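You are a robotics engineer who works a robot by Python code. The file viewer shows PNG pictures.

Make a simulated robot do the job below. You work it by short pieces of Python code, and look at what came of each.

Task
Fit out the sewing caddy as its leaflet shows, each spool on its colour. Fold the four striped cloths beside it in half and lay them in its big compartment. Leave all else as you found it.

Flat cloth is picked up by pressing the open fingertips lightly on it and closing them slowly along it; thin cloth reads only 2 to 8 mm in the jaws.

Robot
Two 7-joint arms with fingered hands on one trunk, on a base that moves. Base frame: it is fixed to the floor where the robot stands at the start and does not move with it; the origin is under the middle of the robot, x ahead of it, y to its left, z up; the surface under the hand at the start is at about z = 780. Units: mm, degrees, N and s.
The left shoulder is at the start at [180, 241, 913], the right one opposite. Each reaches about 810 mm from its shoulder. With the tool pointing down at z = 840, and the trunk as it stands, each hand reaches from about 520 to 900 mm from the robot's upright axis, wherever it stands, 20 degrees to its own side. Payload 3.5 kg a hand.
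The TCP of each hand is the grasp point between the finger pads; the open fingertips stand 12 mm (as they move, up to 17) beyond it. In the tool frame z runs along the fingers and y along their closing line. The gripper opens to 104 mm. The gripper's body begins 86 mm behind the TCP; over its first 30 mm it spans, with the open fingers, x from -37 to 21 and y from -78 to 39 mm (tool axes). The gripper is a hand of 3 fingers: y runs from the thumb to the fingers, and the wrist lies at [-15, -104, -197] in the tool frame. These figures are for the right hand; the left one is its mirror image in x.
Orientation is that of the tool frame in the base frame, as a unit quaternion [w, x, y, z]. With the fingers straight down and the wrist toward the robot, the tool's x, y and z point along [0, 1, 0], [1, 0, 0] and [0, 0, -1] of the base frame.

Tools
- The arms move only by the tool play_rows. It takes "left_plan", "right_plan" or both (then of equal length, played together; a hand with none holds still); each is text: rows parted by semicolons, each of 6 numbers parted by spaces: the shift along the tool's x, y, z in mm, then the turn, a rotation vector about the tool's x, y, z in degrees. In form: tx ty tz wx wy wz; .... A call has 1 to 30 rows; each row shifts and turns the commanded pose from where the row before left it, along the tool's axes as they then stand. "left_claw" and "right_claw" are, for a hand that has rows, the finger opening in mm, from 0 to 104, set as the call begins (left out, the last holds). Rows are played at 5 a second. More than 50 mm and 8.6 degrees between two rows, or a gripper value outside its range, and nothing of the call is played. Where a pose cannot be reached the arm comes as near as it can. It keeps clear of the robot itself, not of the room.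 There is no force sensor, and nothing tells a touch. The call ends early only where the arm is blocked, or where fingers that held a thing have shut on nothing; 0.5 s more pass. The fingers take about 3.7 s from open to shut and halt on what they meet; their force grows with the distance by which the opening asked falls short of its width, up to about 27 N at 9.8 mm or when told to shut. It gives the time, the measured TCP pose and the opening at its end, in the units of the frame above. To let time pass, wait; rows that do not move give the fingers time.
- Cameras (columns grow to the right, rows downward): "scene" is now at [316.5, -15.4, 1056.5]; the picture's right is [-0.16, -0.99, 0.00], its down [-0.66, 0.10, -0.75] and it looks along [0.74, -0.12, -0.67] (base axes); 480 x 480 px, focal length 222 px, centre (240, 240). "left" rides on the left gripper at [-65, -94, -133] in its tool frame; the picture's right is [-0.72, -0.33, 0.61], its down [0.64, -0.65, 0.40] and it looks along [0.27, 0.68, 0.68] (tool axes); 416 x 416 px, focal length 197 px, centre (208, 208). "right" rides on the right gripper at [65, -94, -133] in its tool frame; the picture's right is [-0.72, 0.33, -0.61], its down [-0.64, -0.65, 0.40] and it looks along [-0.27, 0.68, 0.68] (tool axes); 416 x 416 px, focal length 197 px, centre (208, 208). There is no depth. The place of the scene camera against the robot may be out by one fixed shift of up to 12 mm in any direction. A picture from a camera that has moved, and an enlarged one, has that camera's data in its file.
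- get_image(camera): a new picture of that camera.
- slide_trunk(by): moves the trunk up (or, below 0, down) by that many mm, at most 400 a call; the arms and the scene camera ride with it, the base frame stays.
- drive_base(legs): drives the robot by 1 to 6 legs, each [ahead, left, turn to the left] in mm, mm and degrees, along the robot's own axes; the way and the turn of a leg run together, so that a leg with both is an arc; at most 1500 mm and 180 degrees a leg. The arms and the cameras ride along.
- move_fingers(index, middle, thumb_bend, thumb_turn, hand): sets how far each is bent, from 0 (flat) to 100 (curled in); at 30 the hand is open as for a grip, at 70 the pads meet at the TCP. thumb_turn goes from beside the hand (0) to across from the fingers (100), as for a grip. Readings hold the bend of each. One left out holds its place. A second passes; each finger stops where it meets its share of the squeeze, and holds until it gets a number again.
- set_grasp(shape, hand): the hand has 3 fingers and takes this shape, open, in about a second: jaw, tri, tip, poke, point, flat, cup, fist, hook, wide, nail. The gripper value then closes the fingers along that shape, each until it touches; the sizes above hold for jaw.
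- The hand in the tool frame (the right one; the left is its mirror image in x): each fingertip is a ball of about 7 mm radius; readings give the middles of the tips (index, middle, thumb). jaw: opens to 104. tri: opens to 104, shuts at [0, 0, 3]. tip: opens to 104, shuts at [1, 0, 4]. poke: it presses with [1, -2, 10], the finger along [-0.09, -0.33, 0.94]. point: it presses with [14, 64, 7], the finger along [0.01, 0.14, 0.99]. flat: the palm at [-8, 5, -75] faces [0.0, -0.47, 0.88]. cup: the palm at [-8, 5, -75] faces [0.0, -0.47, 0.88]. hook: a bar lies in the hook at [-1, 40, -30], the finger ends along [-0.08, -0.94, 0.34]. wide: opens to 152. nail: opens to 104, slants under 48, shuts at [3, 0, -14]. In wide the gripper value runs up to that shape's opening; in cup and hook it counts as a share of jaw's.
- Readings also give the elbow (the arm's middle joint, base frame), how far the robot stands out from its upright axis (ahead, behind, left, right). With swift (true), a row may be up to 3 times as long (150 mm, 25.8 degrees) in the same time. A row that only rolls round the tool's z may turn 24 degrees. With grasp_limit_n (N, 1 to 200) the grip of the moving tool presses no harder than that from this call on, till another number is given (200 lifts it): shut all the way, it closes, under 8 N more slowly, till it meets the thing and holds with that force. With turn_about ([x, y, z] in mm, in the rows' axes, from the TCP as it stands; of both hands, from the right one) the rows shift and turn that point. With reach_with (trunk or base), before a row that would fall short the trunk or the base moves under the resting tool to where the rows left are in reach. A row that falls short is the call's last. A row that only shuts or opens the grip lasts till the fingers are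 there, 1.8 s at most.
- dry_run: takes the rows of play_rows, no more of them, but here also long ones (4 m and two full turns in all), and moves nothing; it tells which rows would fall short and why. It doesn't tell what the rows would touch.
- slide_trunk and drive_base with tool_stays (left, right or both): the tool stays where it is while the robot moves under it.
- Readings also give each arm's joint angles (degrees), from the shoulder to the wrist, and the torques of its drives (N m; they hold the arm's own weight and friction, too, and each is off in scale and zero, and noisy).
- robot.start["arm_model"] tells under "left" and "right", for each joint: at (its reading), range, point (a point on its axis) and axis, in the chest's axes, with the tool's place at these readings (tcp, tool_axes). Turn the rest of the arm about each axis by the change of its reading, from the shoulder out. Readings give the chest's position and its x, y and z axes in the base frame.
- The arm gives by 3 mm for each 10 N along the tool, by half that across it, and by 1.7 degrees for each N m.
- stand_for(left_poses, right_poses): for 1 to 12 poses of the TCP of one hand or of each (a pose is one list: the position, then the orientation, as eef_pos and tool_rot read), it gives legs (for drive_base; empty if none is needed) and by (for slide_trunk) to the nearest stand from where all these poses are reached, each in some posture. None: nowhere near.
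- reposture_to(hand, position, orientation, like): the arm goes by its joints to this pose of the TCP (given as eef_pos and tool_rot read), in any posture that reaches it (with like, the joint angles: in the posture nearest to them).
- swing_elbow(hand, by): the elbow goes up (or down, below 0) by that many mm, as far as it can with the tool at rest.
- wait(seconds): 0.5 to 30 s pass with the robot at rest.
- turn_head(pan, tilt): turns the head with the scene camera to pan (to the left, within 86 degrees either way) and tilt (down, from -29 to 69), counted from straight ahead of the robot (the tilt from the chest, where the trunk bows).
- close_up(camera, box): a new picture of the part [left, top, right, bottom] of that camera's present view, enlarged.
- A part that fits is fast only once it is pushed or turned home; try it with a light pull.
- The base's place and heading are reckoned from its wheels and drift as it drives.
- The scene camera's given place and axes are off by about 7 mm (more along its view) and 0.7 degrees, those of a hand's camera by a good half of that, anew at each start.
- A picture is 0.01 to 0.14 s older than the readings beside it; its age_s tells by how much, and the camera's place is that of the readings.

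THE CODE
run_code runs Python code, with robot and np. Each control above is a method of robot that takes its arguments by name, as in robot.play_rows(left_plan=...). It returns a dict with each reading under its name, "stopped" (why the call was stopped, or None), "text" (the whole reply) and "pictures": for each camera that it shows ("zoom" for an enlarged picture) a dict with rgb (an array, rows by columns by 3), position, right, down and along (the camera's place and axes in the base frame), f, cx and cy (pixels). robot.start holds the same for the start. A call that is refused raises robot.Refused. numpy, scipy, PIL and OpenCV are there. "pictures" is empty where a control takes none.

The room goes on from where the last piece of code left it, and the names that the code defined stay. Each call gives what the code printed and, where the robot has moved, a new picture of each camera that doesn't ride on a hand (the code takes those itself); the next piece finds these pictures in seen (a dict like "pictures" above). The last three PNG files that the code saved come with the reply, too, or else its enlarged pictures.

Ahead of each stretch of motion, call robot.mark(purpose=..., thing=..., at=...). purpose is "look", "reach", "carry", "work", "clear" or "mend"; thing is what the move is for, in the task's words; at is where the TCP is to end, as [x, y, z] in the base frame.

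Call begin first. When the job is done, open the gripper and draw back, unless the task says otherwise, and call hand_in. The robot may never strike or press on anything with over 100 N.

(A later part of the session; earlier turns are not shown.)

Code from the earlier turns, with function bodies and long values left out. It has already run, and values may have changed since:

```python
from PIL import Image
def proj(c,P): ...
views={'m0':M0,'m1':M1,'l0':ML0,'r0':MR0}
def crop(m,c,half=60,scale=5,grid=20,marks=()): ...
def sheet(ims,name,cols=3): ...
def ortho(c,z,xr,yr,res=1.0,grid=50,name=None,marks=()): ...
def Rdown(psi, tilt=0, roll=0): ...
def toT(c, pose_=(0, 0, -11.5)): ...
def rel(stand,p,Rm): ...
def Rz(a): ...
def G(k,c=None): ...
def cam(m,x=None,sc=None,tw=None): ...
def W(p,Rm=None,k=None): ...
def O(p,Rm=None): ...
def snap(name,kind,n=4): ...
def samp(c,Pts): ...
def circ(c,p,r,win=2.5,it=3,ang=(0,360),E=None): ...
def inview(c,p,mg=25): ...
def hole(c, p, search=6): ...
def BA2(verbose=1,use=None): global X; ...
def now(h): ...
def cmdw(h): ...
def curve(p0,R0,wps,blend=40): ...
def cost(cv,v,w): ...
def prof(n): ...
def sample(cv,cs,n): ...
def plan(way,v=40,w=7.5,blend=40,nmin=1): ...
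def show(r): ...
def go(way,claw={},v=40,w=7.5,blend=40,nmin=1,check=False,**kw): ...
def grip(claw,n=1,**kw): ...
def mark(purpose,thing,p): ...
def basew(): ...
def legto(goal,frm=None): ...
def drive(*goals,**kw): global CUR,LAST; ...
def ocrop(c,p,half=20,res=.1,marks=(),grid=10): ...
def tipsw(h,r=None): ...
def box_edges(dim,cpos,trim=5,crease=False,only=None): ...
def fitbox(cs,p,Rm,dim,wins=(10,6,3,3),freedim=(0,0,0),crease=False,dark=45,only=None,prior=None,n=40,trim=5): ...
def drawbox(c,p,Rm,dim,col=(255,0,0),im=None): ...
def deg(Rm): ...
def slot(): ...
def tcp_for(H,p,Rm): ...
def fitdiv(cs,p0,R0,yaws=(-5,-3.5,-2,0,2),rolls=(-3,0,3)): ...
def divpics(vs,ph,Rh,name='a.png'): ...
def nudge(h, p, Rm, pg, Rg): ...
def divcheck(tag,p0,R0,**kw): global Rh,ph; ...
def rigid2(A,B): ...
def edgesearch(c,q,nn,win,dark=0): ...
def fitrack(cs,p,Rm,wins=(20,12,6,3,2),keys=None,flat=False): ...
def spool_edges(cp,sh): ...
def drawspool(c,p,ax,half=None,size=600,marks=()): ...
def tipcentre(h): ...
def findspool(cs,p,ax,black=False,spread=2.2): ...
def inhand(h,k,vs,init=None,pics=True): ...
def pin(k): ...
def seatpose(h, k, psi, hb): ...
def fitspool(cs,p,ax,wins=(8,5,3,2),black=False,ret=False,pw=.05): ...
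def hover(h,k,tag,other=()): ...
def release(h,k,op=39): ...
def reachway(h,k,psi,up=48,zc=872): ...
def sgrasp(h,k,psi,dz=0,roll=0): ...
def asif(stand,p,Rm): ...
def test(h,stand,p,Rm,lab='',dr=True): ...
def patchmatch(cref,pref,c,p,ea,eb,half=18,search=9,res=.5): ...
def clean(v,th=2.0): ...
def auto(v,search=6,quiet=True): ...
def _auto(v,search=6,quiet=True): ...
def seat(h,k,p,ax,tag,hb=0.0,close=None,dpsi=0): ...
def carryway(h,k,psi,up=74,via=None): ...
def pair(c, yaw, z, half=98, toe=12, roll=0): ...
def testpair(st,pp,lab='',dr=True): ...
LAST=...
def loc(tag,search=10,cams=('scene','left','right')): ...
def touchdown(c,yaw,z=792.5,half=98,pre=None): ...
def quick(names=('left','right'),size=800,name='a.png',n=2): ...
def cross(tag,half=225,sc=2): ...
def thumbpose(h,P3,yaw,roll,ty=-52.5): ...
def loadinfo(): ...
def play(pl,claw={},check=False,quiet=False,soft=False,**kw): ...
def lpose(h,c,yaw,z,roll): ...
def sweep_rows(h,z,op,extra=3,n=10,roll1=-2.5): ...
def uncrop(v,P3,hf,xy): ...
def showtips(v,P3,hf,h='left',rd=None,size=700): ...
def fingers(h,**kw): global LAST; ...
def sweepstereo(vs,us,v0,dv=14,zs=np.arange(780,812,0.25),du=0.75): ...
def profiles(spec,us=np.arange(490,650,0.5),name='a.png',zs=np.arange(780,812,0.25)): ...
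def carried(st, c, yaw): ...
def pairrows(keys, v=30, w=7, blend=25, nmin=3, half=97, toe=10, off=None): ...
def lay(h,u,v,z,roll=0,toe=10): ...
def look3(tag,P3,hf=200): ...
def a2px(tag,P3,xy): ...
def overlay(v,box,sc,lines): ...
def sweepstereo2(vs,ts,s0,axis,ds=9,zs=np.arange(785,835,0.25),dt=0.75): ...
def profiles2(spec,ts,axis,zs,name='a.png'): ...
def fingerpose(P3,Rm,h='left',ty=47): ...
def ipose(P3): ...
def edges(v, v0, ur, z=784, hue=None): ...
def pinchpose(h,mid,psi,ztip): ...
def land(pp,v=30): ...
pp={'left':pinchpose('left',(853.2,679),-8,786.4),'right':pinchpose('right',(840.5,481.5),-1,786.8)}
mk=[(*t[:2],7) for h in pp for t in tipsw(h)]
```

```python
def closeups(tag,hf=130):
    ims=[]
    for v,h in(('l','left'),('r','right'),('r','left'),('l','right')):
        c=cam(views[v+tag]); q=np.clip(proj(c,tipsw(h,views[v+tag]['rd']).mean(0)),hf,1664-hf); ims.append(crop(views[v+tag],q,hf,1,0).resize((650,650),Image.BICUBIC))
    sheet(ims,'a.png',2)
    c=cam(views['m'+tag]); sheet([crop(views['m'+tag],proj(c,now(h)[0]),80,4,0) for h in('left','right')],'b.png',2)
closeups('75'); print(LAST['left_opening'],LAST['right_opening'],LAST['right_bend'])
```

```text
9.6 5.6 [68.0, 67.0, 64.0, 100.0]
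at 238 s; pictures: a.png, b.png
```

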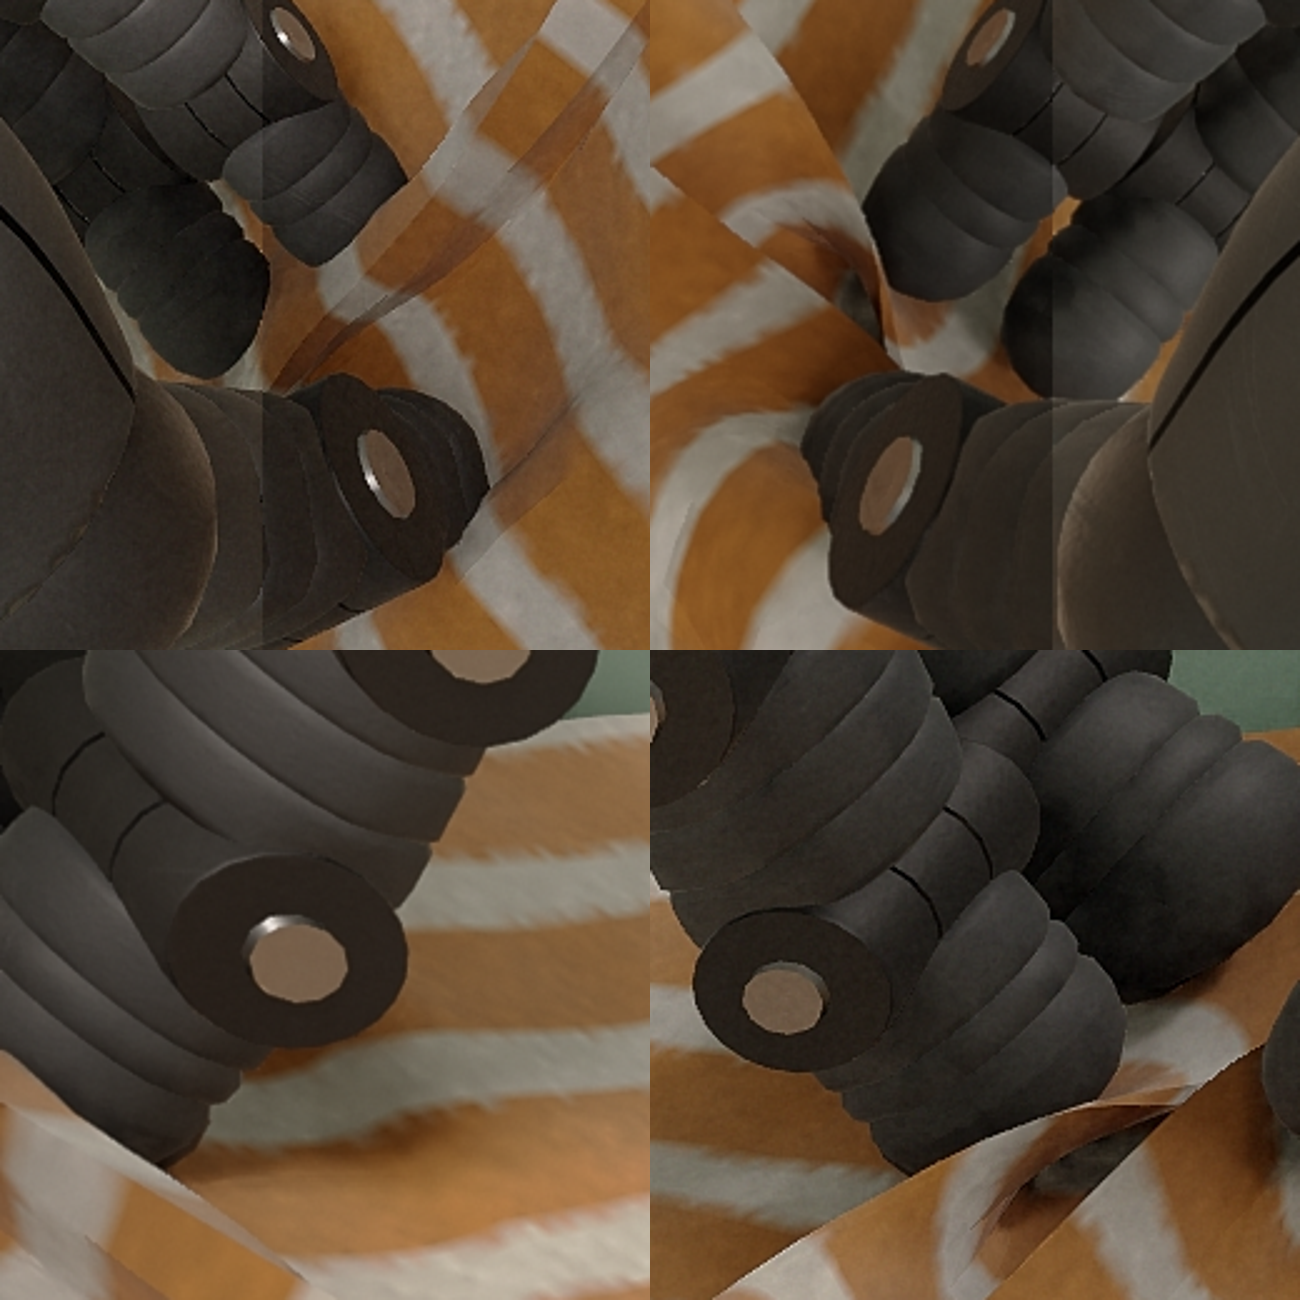

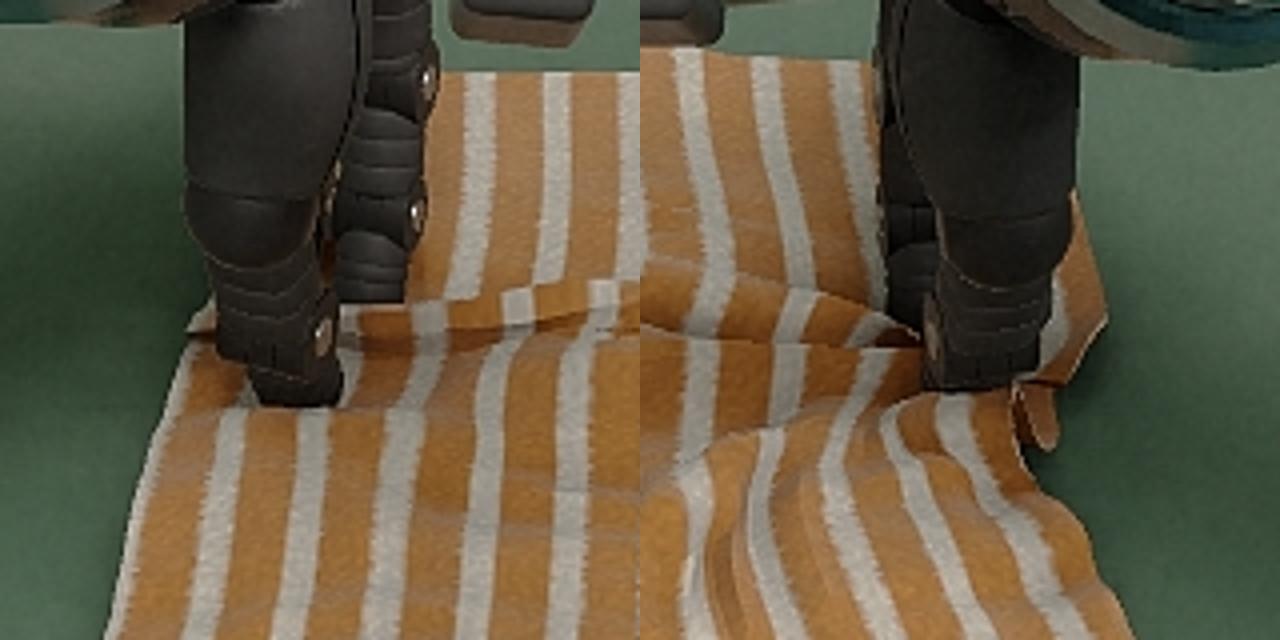

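```python
fingers('left',thumb_bend=69)
print(np.round(tipsw('left'),1).tolist())
cl_={'right':0}
if LAST['left_opening']>3.3: cl_['left']=0
else: fingers('left',index=75,middle=75,thumb_bend=72)
pl={h:[(cmdw(h)[0]+[0,0,dz],cmdw(h)[1]) for dz in(0.5,1,1.5,2,4,9,16,24,30,32)] for h in('left','right')}
play(pl,cl_,soft=True)
for h in('left','right'): print(h,np.round(tipsw(h),1).tolist(),LAST[h+'_fingertips'])
cross('76',300,1)
Image.fromarray(views['m76']['rgb']).crop((660,660,1260,1060)).resize((1200,800),Image.BICUBIC).save('b.png')
```

```text
left t 239.3 None [67.0, 67.0, 68.0, 100.0] [[-6.4, 11.1, 4.4], [11.0, 10.3, 4.0], [1.0, -16.7, 4.8]] 12.7
[[886.7, 667.7, 789.8], [888.3, 685.0, 790.2], [860.2, 678.8, 788.4]]
t 242.9 stop None
 left [877.4 675.8 822.1] err [0.2 0.2 0.5] [ 0.2 -0.2  0.2] open 0.0 q [102, 10, -84, 48, 62, -57, 36]
 right [864.1 481.3 822.2] err [-0.2  0.2  0. ] [-0.3  0.1  0.2] open 0.0 q [112, 13, -105, 57, -111, 54, -124] left joints allow a turn about the tool's z of: [30.0, -40.0] right joints allow a turn about the tool's z of: [40.0, -30.0]
left [[880.2, 669.4, 818.3], [882.8, 686.2, 817.8], [877.5, 678.8, 820.0]] [[-6.0, 3.5, 3.9], [11.0, 3.7, 4.5], [3.0, -0.4, 2.1]]
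right [[866.8, 486.8, 818.6], [866.1, 470.2, 818.9], [860.4, 479.8, 819.6]] [[5.6, 2.4, 3.7], [-11.1, 2.0, 3.5], [-1.5, -3.8, 2.4]]
at 243 s; pictures: scene, a.png, b.png
```

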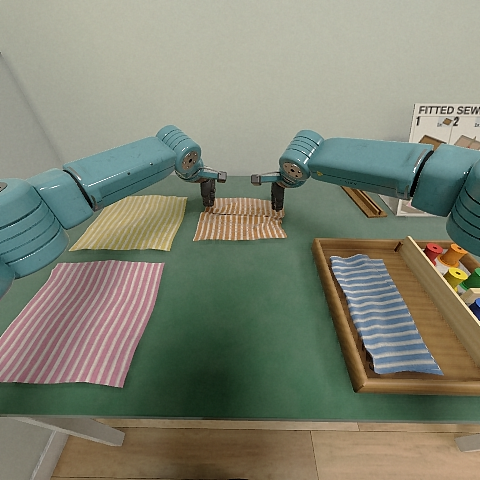

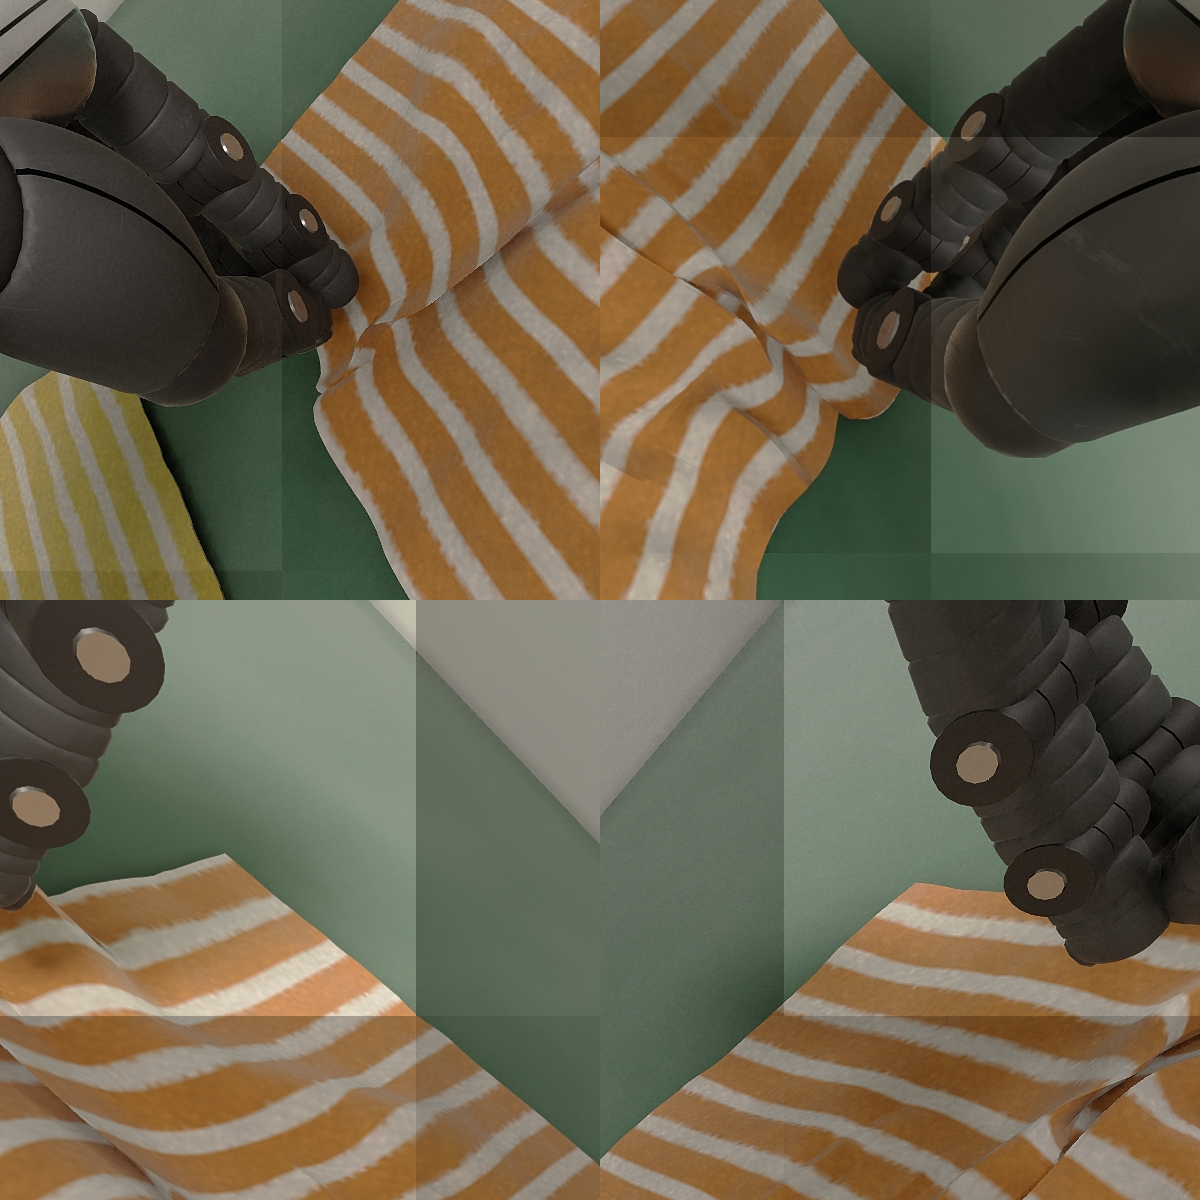

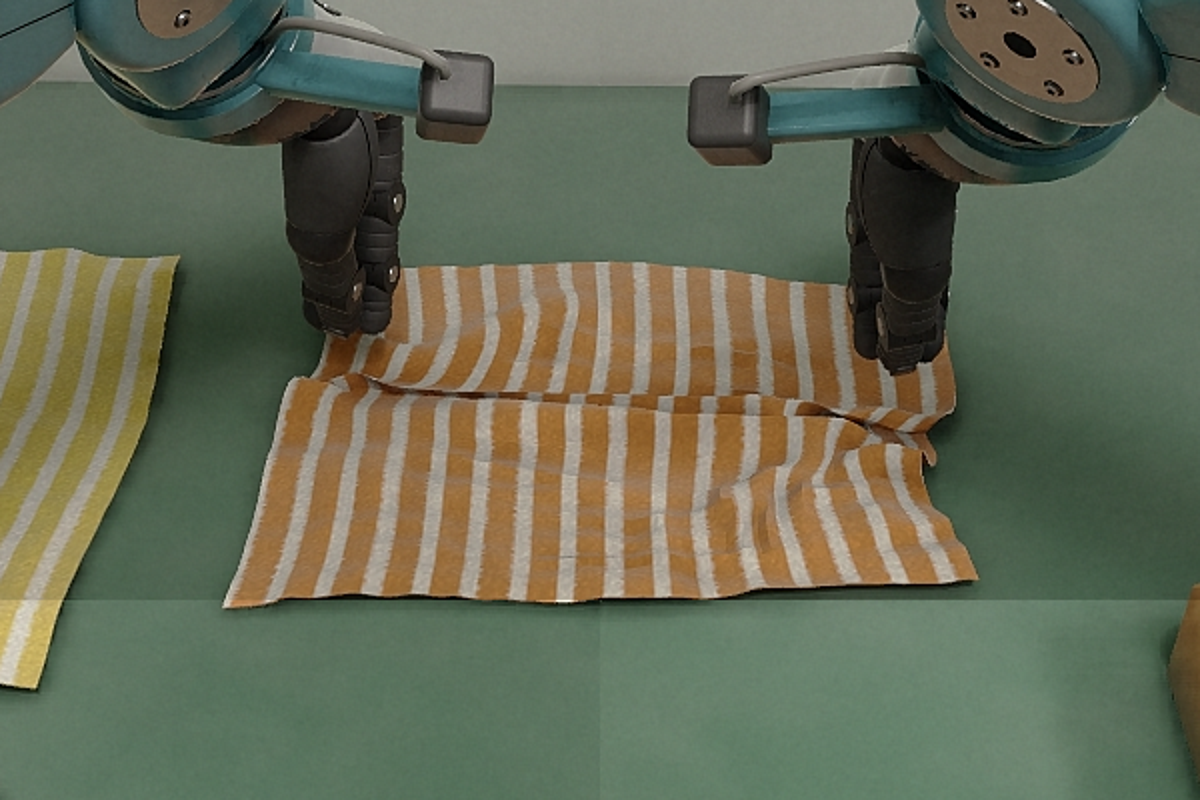

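```python
sheet([ortho(cam(views[v]),785,(730,1000),(430,730),0.4,grid=50) for v in('m76','l76','r76')][:2],'a.png',2)
ortho(cam(views['r76']),785,(730,1000),(430,730),0.4,grid=50,name='b.png')
profiles2([(('l76','r76'),v) for v in(665,635,600,560,525,495)],np.arange(800,950,0.5),0,np.arange(778,805,0.25),'c.png')
```

```text
at 243 s; pictures: a.png, b.png, c.png
```

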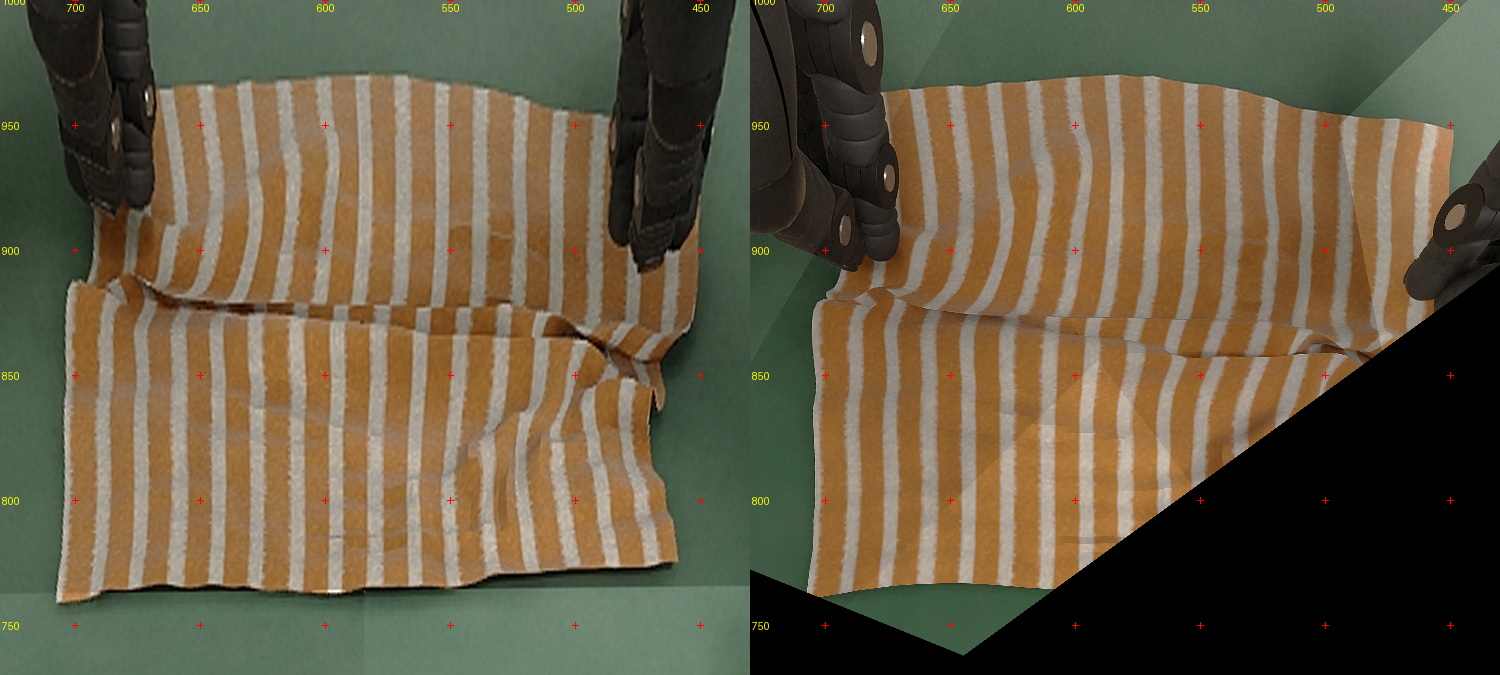

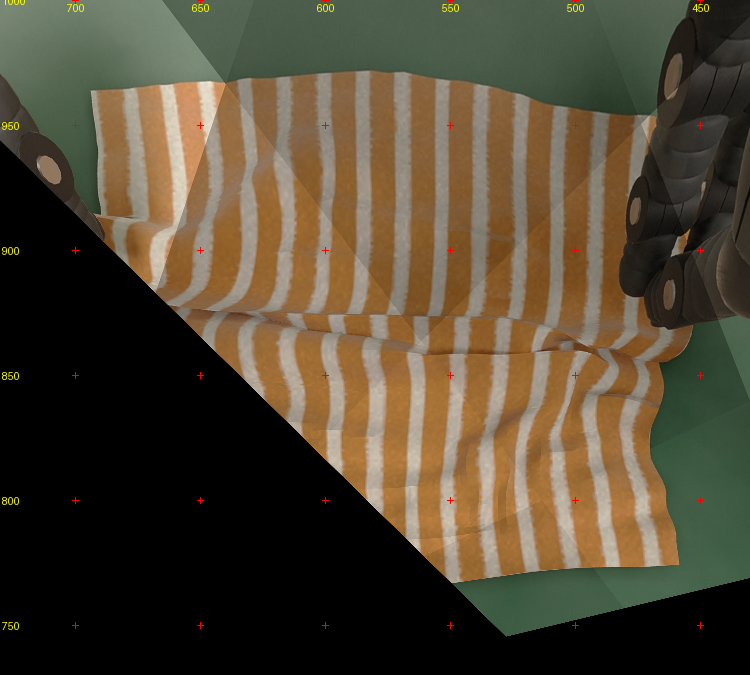

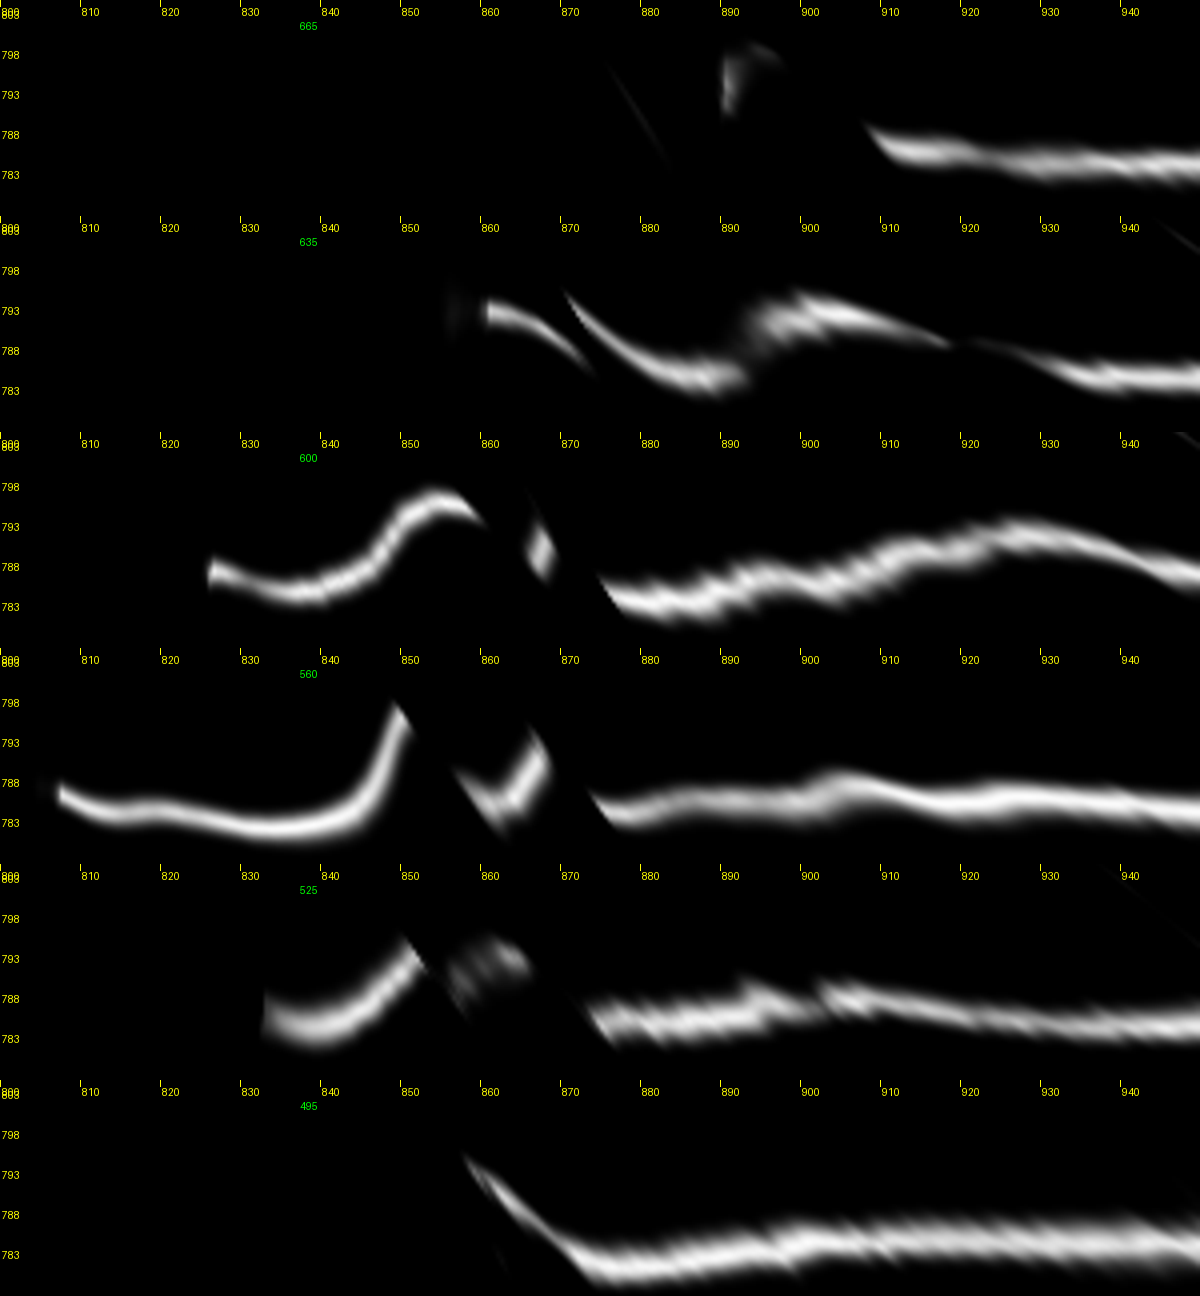

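```python
A={'left':thumbpose('left',[772,686,787.4],-2,-8),'right':thumbpose('right',[787,477,788.5],-2,-8)}
Bq={'left':thumbpose('left',[688,688,787.4],-2,-8),'right':thumbpose('right',[680,479,788.3],-2,-8)}
mark('mend','orange cloth',(Bq['left'][0]+Bq['right'][0])/2)
pl=plan({h:[(A[h][0]+[0,0,24],A[h][1]),(A[h][0]+[0,0,5],A[h][1])] for h in A},v=7,w=2,blend=10)
print(len(pl['left']))
n=10
for h in pl:
    pl[h]+=[(A[h][0]+[0,0,1.5],A[h][1]),A[h],A[h]]
    for s in np.cumsum(prof(n))/prof(n).sum(): pl[h].append((A[h][0]+(Bq[h][0]-A[h][0])*s,A[h][1]))
if play(pl,check=True):
    play(pl,{'left':90,'right':90},soft=True,grasp_limit_n=200)
    for h in('left','right'): print(h,np.round(tipsw(h),1).tolist(),LAST[h+'_fingertips'])
    snap('m77','scene'); snap('l77','left'); snap('r77','right')
    sheet([ortho(cam(views[v]),785,(650,990),(430,750),0.62,grid=50) for v in('m77','l77','r77')],'b.png',3)
    sheet([Image.fromarray(views[v]['rgb']).resize((800,800),Image.LANCZOS) for v in('l77','r77')],'a.png',2)
```

```text
12
25 rows: ['every row is in reach']
t 249.0 stop None
 left [738.7 675.4 797.6] err [0.7 0.  0.5] [ 0.2 -0.2  0. ] open 89.3 q [97, 34, -88, 103, 40, -66, 65]
 right [730.2 487.7 798.9] err [-0.6 -0.4  0.9] [-0.   0.2  0.1] open 90.5 q [114, 31, -110, 106, -135, 60, -98] left joints allow a turn about the tool's z of: [130.0, -140.0] right joints allow a turn about the tool's z of: [140.0, -40.0]
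left [[788.2, 657.2, 800.9], [791.6, 673.1, 801.3], [687.0, 687.5, 787.2]] [[-5.7, 52.3, 3.8], [10.6, 51.8, 3.9], [-0.9, -54.1, 2.9]]
right [[780.7, 502.8, 801.6], [782.7, 486.2, 801.8], [679.1, 478.2, 788.6]] [[6.0, 52.2, 4.1], [-10.7, 51.3, 4.3], [-0.2, -52.9, 3.3]]
at 249 s; pictures: scene, b.png, a.png
```

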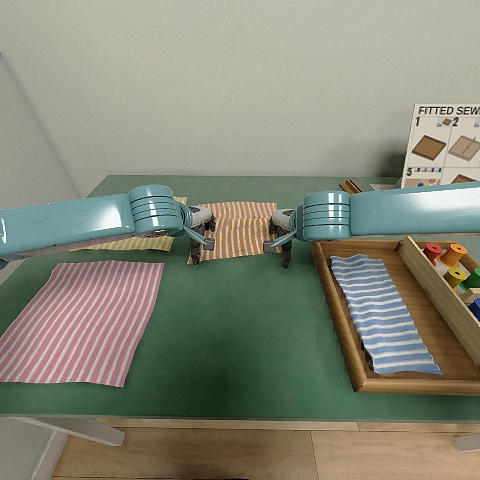

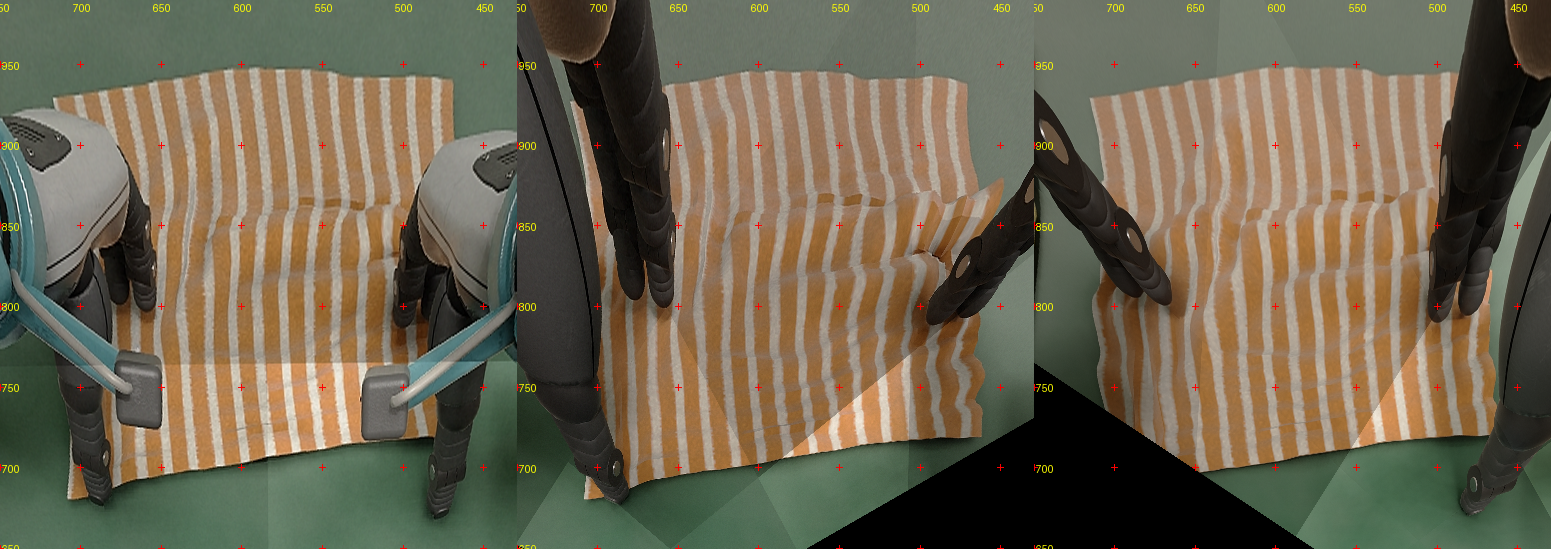

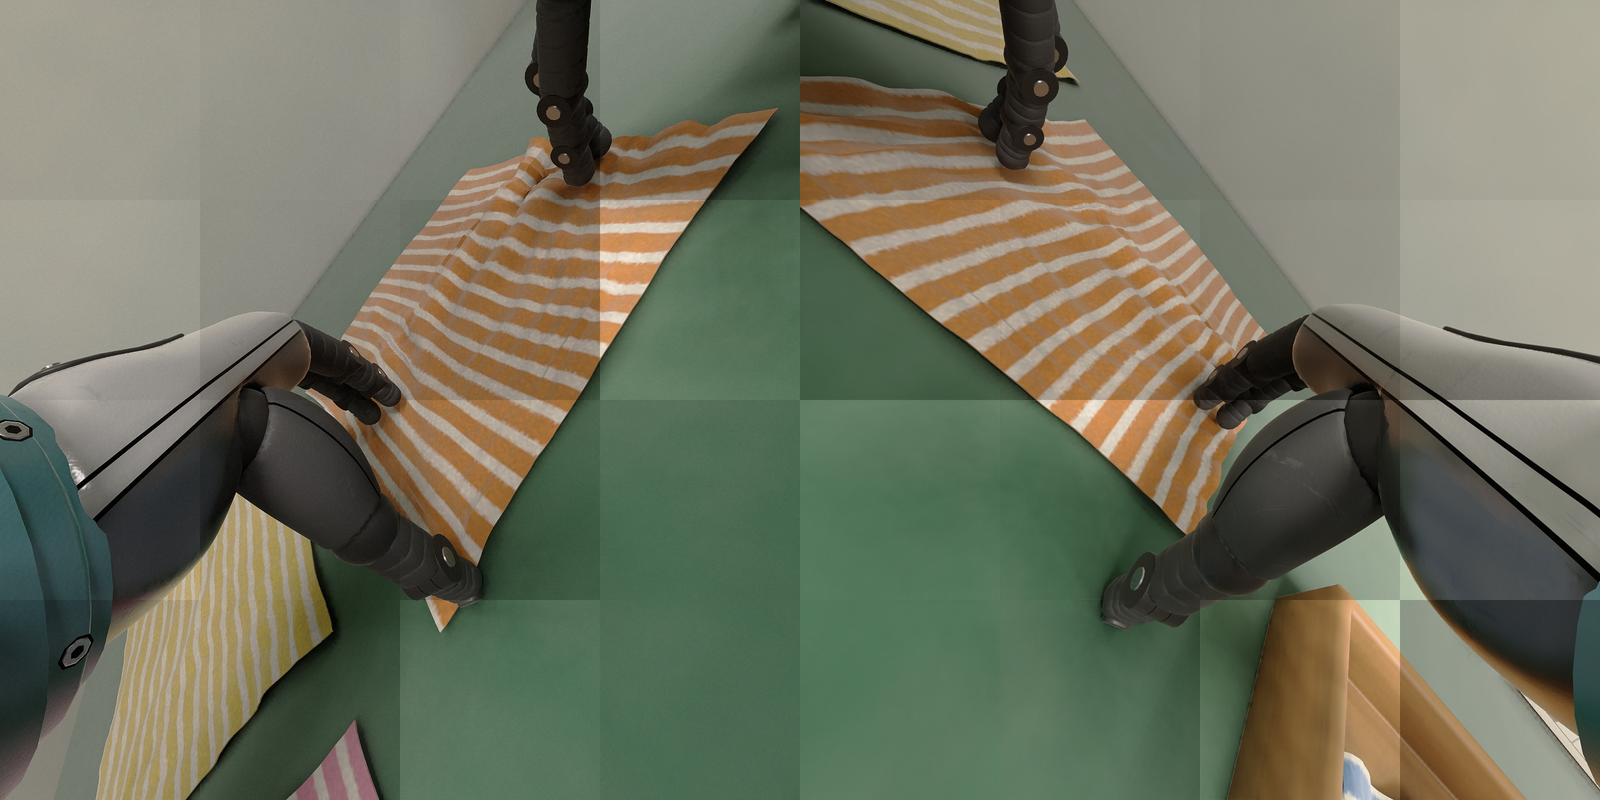

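```python
profiles2([(('l77','r77'),v) for v in(680,640,600,560,525,505)],np.arange(770,920,0.5),0,np.arange(778,805,0.25),'c.png')
c=cam(views['l77']); crop(views['l77'],proj(c,np.array([835,490,790.])),150,4,0).save('a.png')
for v0 in(690,680,670,505,495,485): print(v0,{v:edges(v,v0,(650,990)) for v in('m77','l77','r77')})
```

```text
690 {'m77': (np.float64(837.75), np.float64(936.25)), 'l77': (np.float64(713.75), np.float64(838.0)), 'r77': (np.float64(856.75), np.float64(989.75))}
680 {'m77': (np.float64(840.5), np.float64(938.0)), 'l77': (np.float64(691.25), np.float64(807.75)), 'r77': (np.float64(835.75), np.float64(989.75))}
670 {'m77': (np.float64(869.25), np.float64(939.0)), 'l77': (np.float64(692.75), np.float64(806.0)), 'r77': (np.float64(822.75), np.float64(989.75))}
505 {'m77': (np.float64(824.75), np.float64(945.5)), 'l77': (np.float64(718.25), np.float64(989.75)), 'r77': (np.float64(815.0), np.float64(989.75))}
495 {'m77': (np.float64(851.5), np.float64(945.5)), 'l77': (np.float64(800.5), np.float64(989.75)), 'r77': (np.float64(914.25), np.float64(989.75))}
485 {'m77': (np.float64(832.25), np.float64(945.75)), 'l77': (np.float64(816.25), np.float64(989.75)), 'r77': (np.float64(721.0), np.float64(797.0))}
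at 249 s; pictures: c.png, a.png
```

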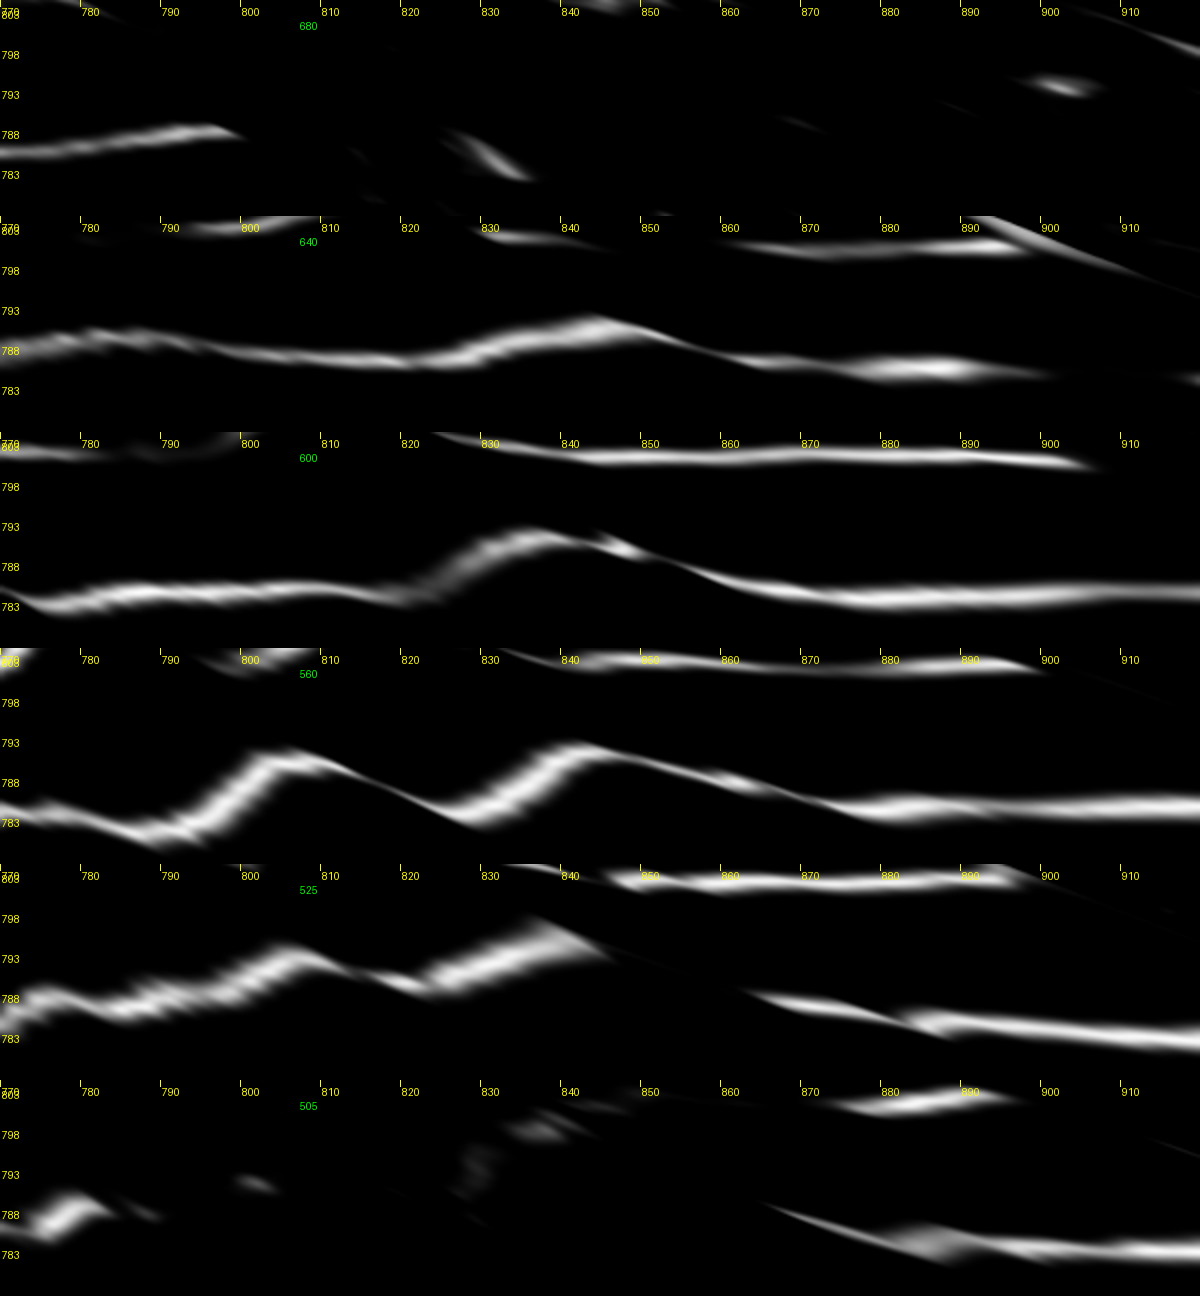

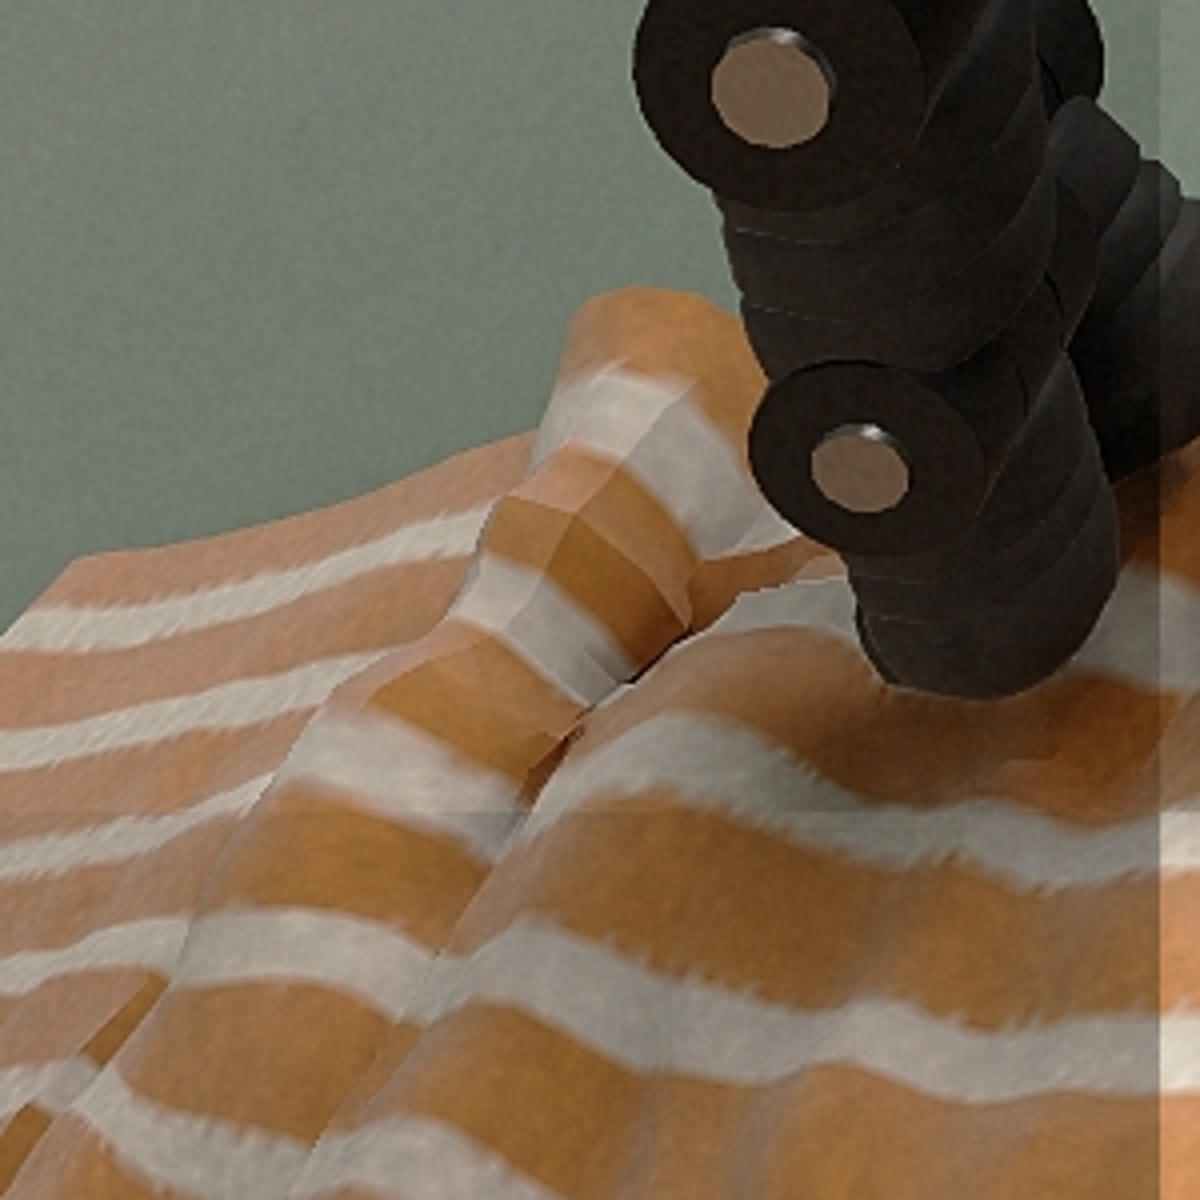

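```python
def jawpose(mid,psi,ztip,roll=-0.45): return np.array([mid[0],mid[1],ztip+3.6]),Rdown(psi,0,roll)
pp={'left':jawpose((812,681),-5,786.6),'right':jawpose((828,492.5),5,787.7)}
mark('reach','orange cloth',(pp['left'][0]+pp['right'][0])/2)
pl=plan({h:[(cmdw(h)[0]+[0,0,26],cmdw(h)[1]),(pp[h][0]+[0,0,32],pp[h][1]),(pp[h][0]+[0,0,10],pp[h][1])] for h in pp},v=24,w=4,blend=14)
for dz in(5,2,0):
    for h in pl: pl[h].append((pp[h][0]+[0,0,dz],pp[h][1]))
if play(pl,check=True):
    play(pl,{'left':90,'right':66},soft=True)
    for h in pp: print(h,np.round(tipsw(h),1).tolist(),LAST[h+'_fingertips'])
    snap('m78','scene'); snap('l78','left'); snap('r78','right')
    mk=[(*t[:2],7) for h in pp for t in tipsw(h)]
    sheet([ortho(cam(views[v]),785,(660,980),(430,750),0.62,grid=50,marks=mk) for v in('m78','l78','r78')],'b.png',3)
```

```text
11 rows: ['every row is in reach']
t 251.4 stop None
 left [812.6 681.3 791.2] err [0.6 0.3 1. ] [ 0.2 -0.3 -0.2] open 87.4 q [99, 22, -86, 74, 52, -65, 55]
 right [827.6 492.4 793.4] err [-0.4 -0.1  2.1] [-0.  -0.1  0.4] open 65.4 q [110, 17, -106, 68, -113, 53, -122] left joints allow a turn about the tool's z of: [70.0, -70.0] right joints allow a turn about the tool's z of: [60.0, -30.0]
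left [[864.2, 670.9, 788.0], [865.2, 687.2, 788.0], [759.8, 685.9, 787.3]] [[-5.7, 52.3, 3.8], [10.6, 51.8, 3.9], [-0.2, -53.0, 3.2]]
right [[866.8, 502.1, 790.1], [869.6, 484.6, 789.4], [787.2, 489.1, 789.8]] [[6.0, 39.9, 3.7], [-11.7, 41.0, 4.4], [0.4, -40.6, 3.2]]
at 251 s; pictures: scene, b.png
```

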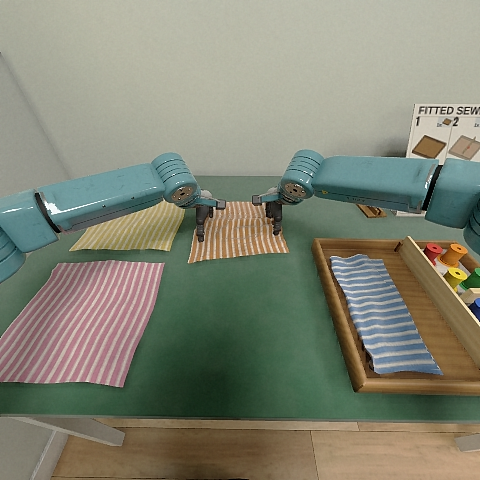

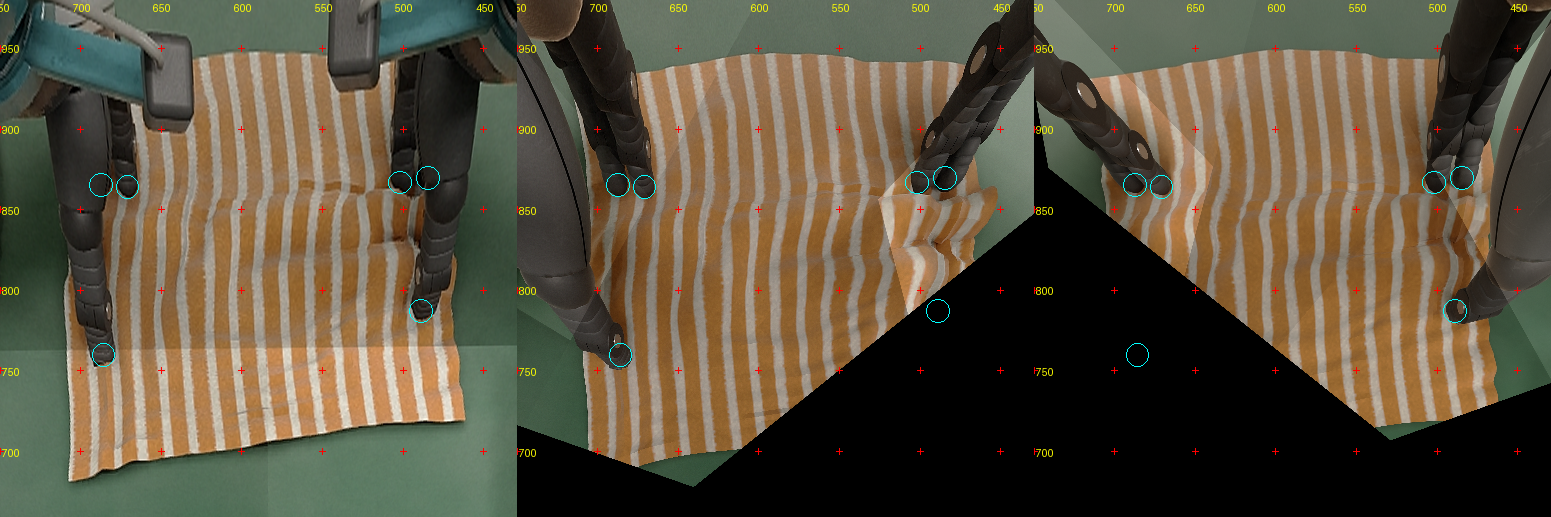

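```python
pl={h:[(cmdw(h)[0]+[0,0,-0.4],cmdw(h)[1])]*7 for h in pp}
play(pl,{'left':48,'right':48},soft=True)
def after(tag,ur,vr,prof_v=None,pr=None):
    for h in('left','right'): print(h,np.round(tipsw(h),1).tolist(),LAST[h+'_fingertips'])
    cross(tag,300,1)
    mk=[(*t[:2],7) for h in('left','right') for t in tipsw(h)]
    sheet([ortho(cam(views[v+tag]),785,ur,vr,0.62,grid=50,marks=mk) for v in'mlr'],'b.png',3)
    if prof_v: profiles2([(('l'+tag,'r'+tag),v) for v in prof_v],np.arange(pr,pr+150,0.5),0,np.arange(778,815,0.25),'c.png')
after('79',(660,980),(430,750),(655,620,560,520),750)
```

```text
t 253.9 stop stopped in row 4 (right hand): the held thing left the tool; the commanded pose is now the measured one
 left [812.3 681.2 791.6] err [0. 0. 0.] [0. 0. 0.] open 24.8 q [99, 22, -86, 75, 52, -65, 55]
 right [827.7 492.3 793.8] err [0. 0. 0.] [0. 0. 0.] open 53.3 q [110, 17, -106, 68, -113, 53, -122] left joints allow a turn about the tool's z of: [70.0, -70.0] right joints allow a turn about the tool's z of: [60.0, -20.0] stopped in row 4 (right hand): the held thing left the tool; the commanded pose is now the measured one
left [[827.9, 674.7, 787.5], [832.5, 690.4, 788.9], [793.4, 682.6, 790.2]] [[-5.0, 16.1, 4.3], [11.0, 19.3, 3.0], [-0.3, -19.0, 1.2]]
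right [[858.6, 501.3, 789.7], [861.3, 484.2, 790.4], [789.2, 488.3, 790.8]] [[6.1, 31.5, 4.4], [-11.2, 32.6, 3.7], [-0.4, -38.8, 2.7]]
at 254 s; pictures: scene, a.png, b.png, c.png
```

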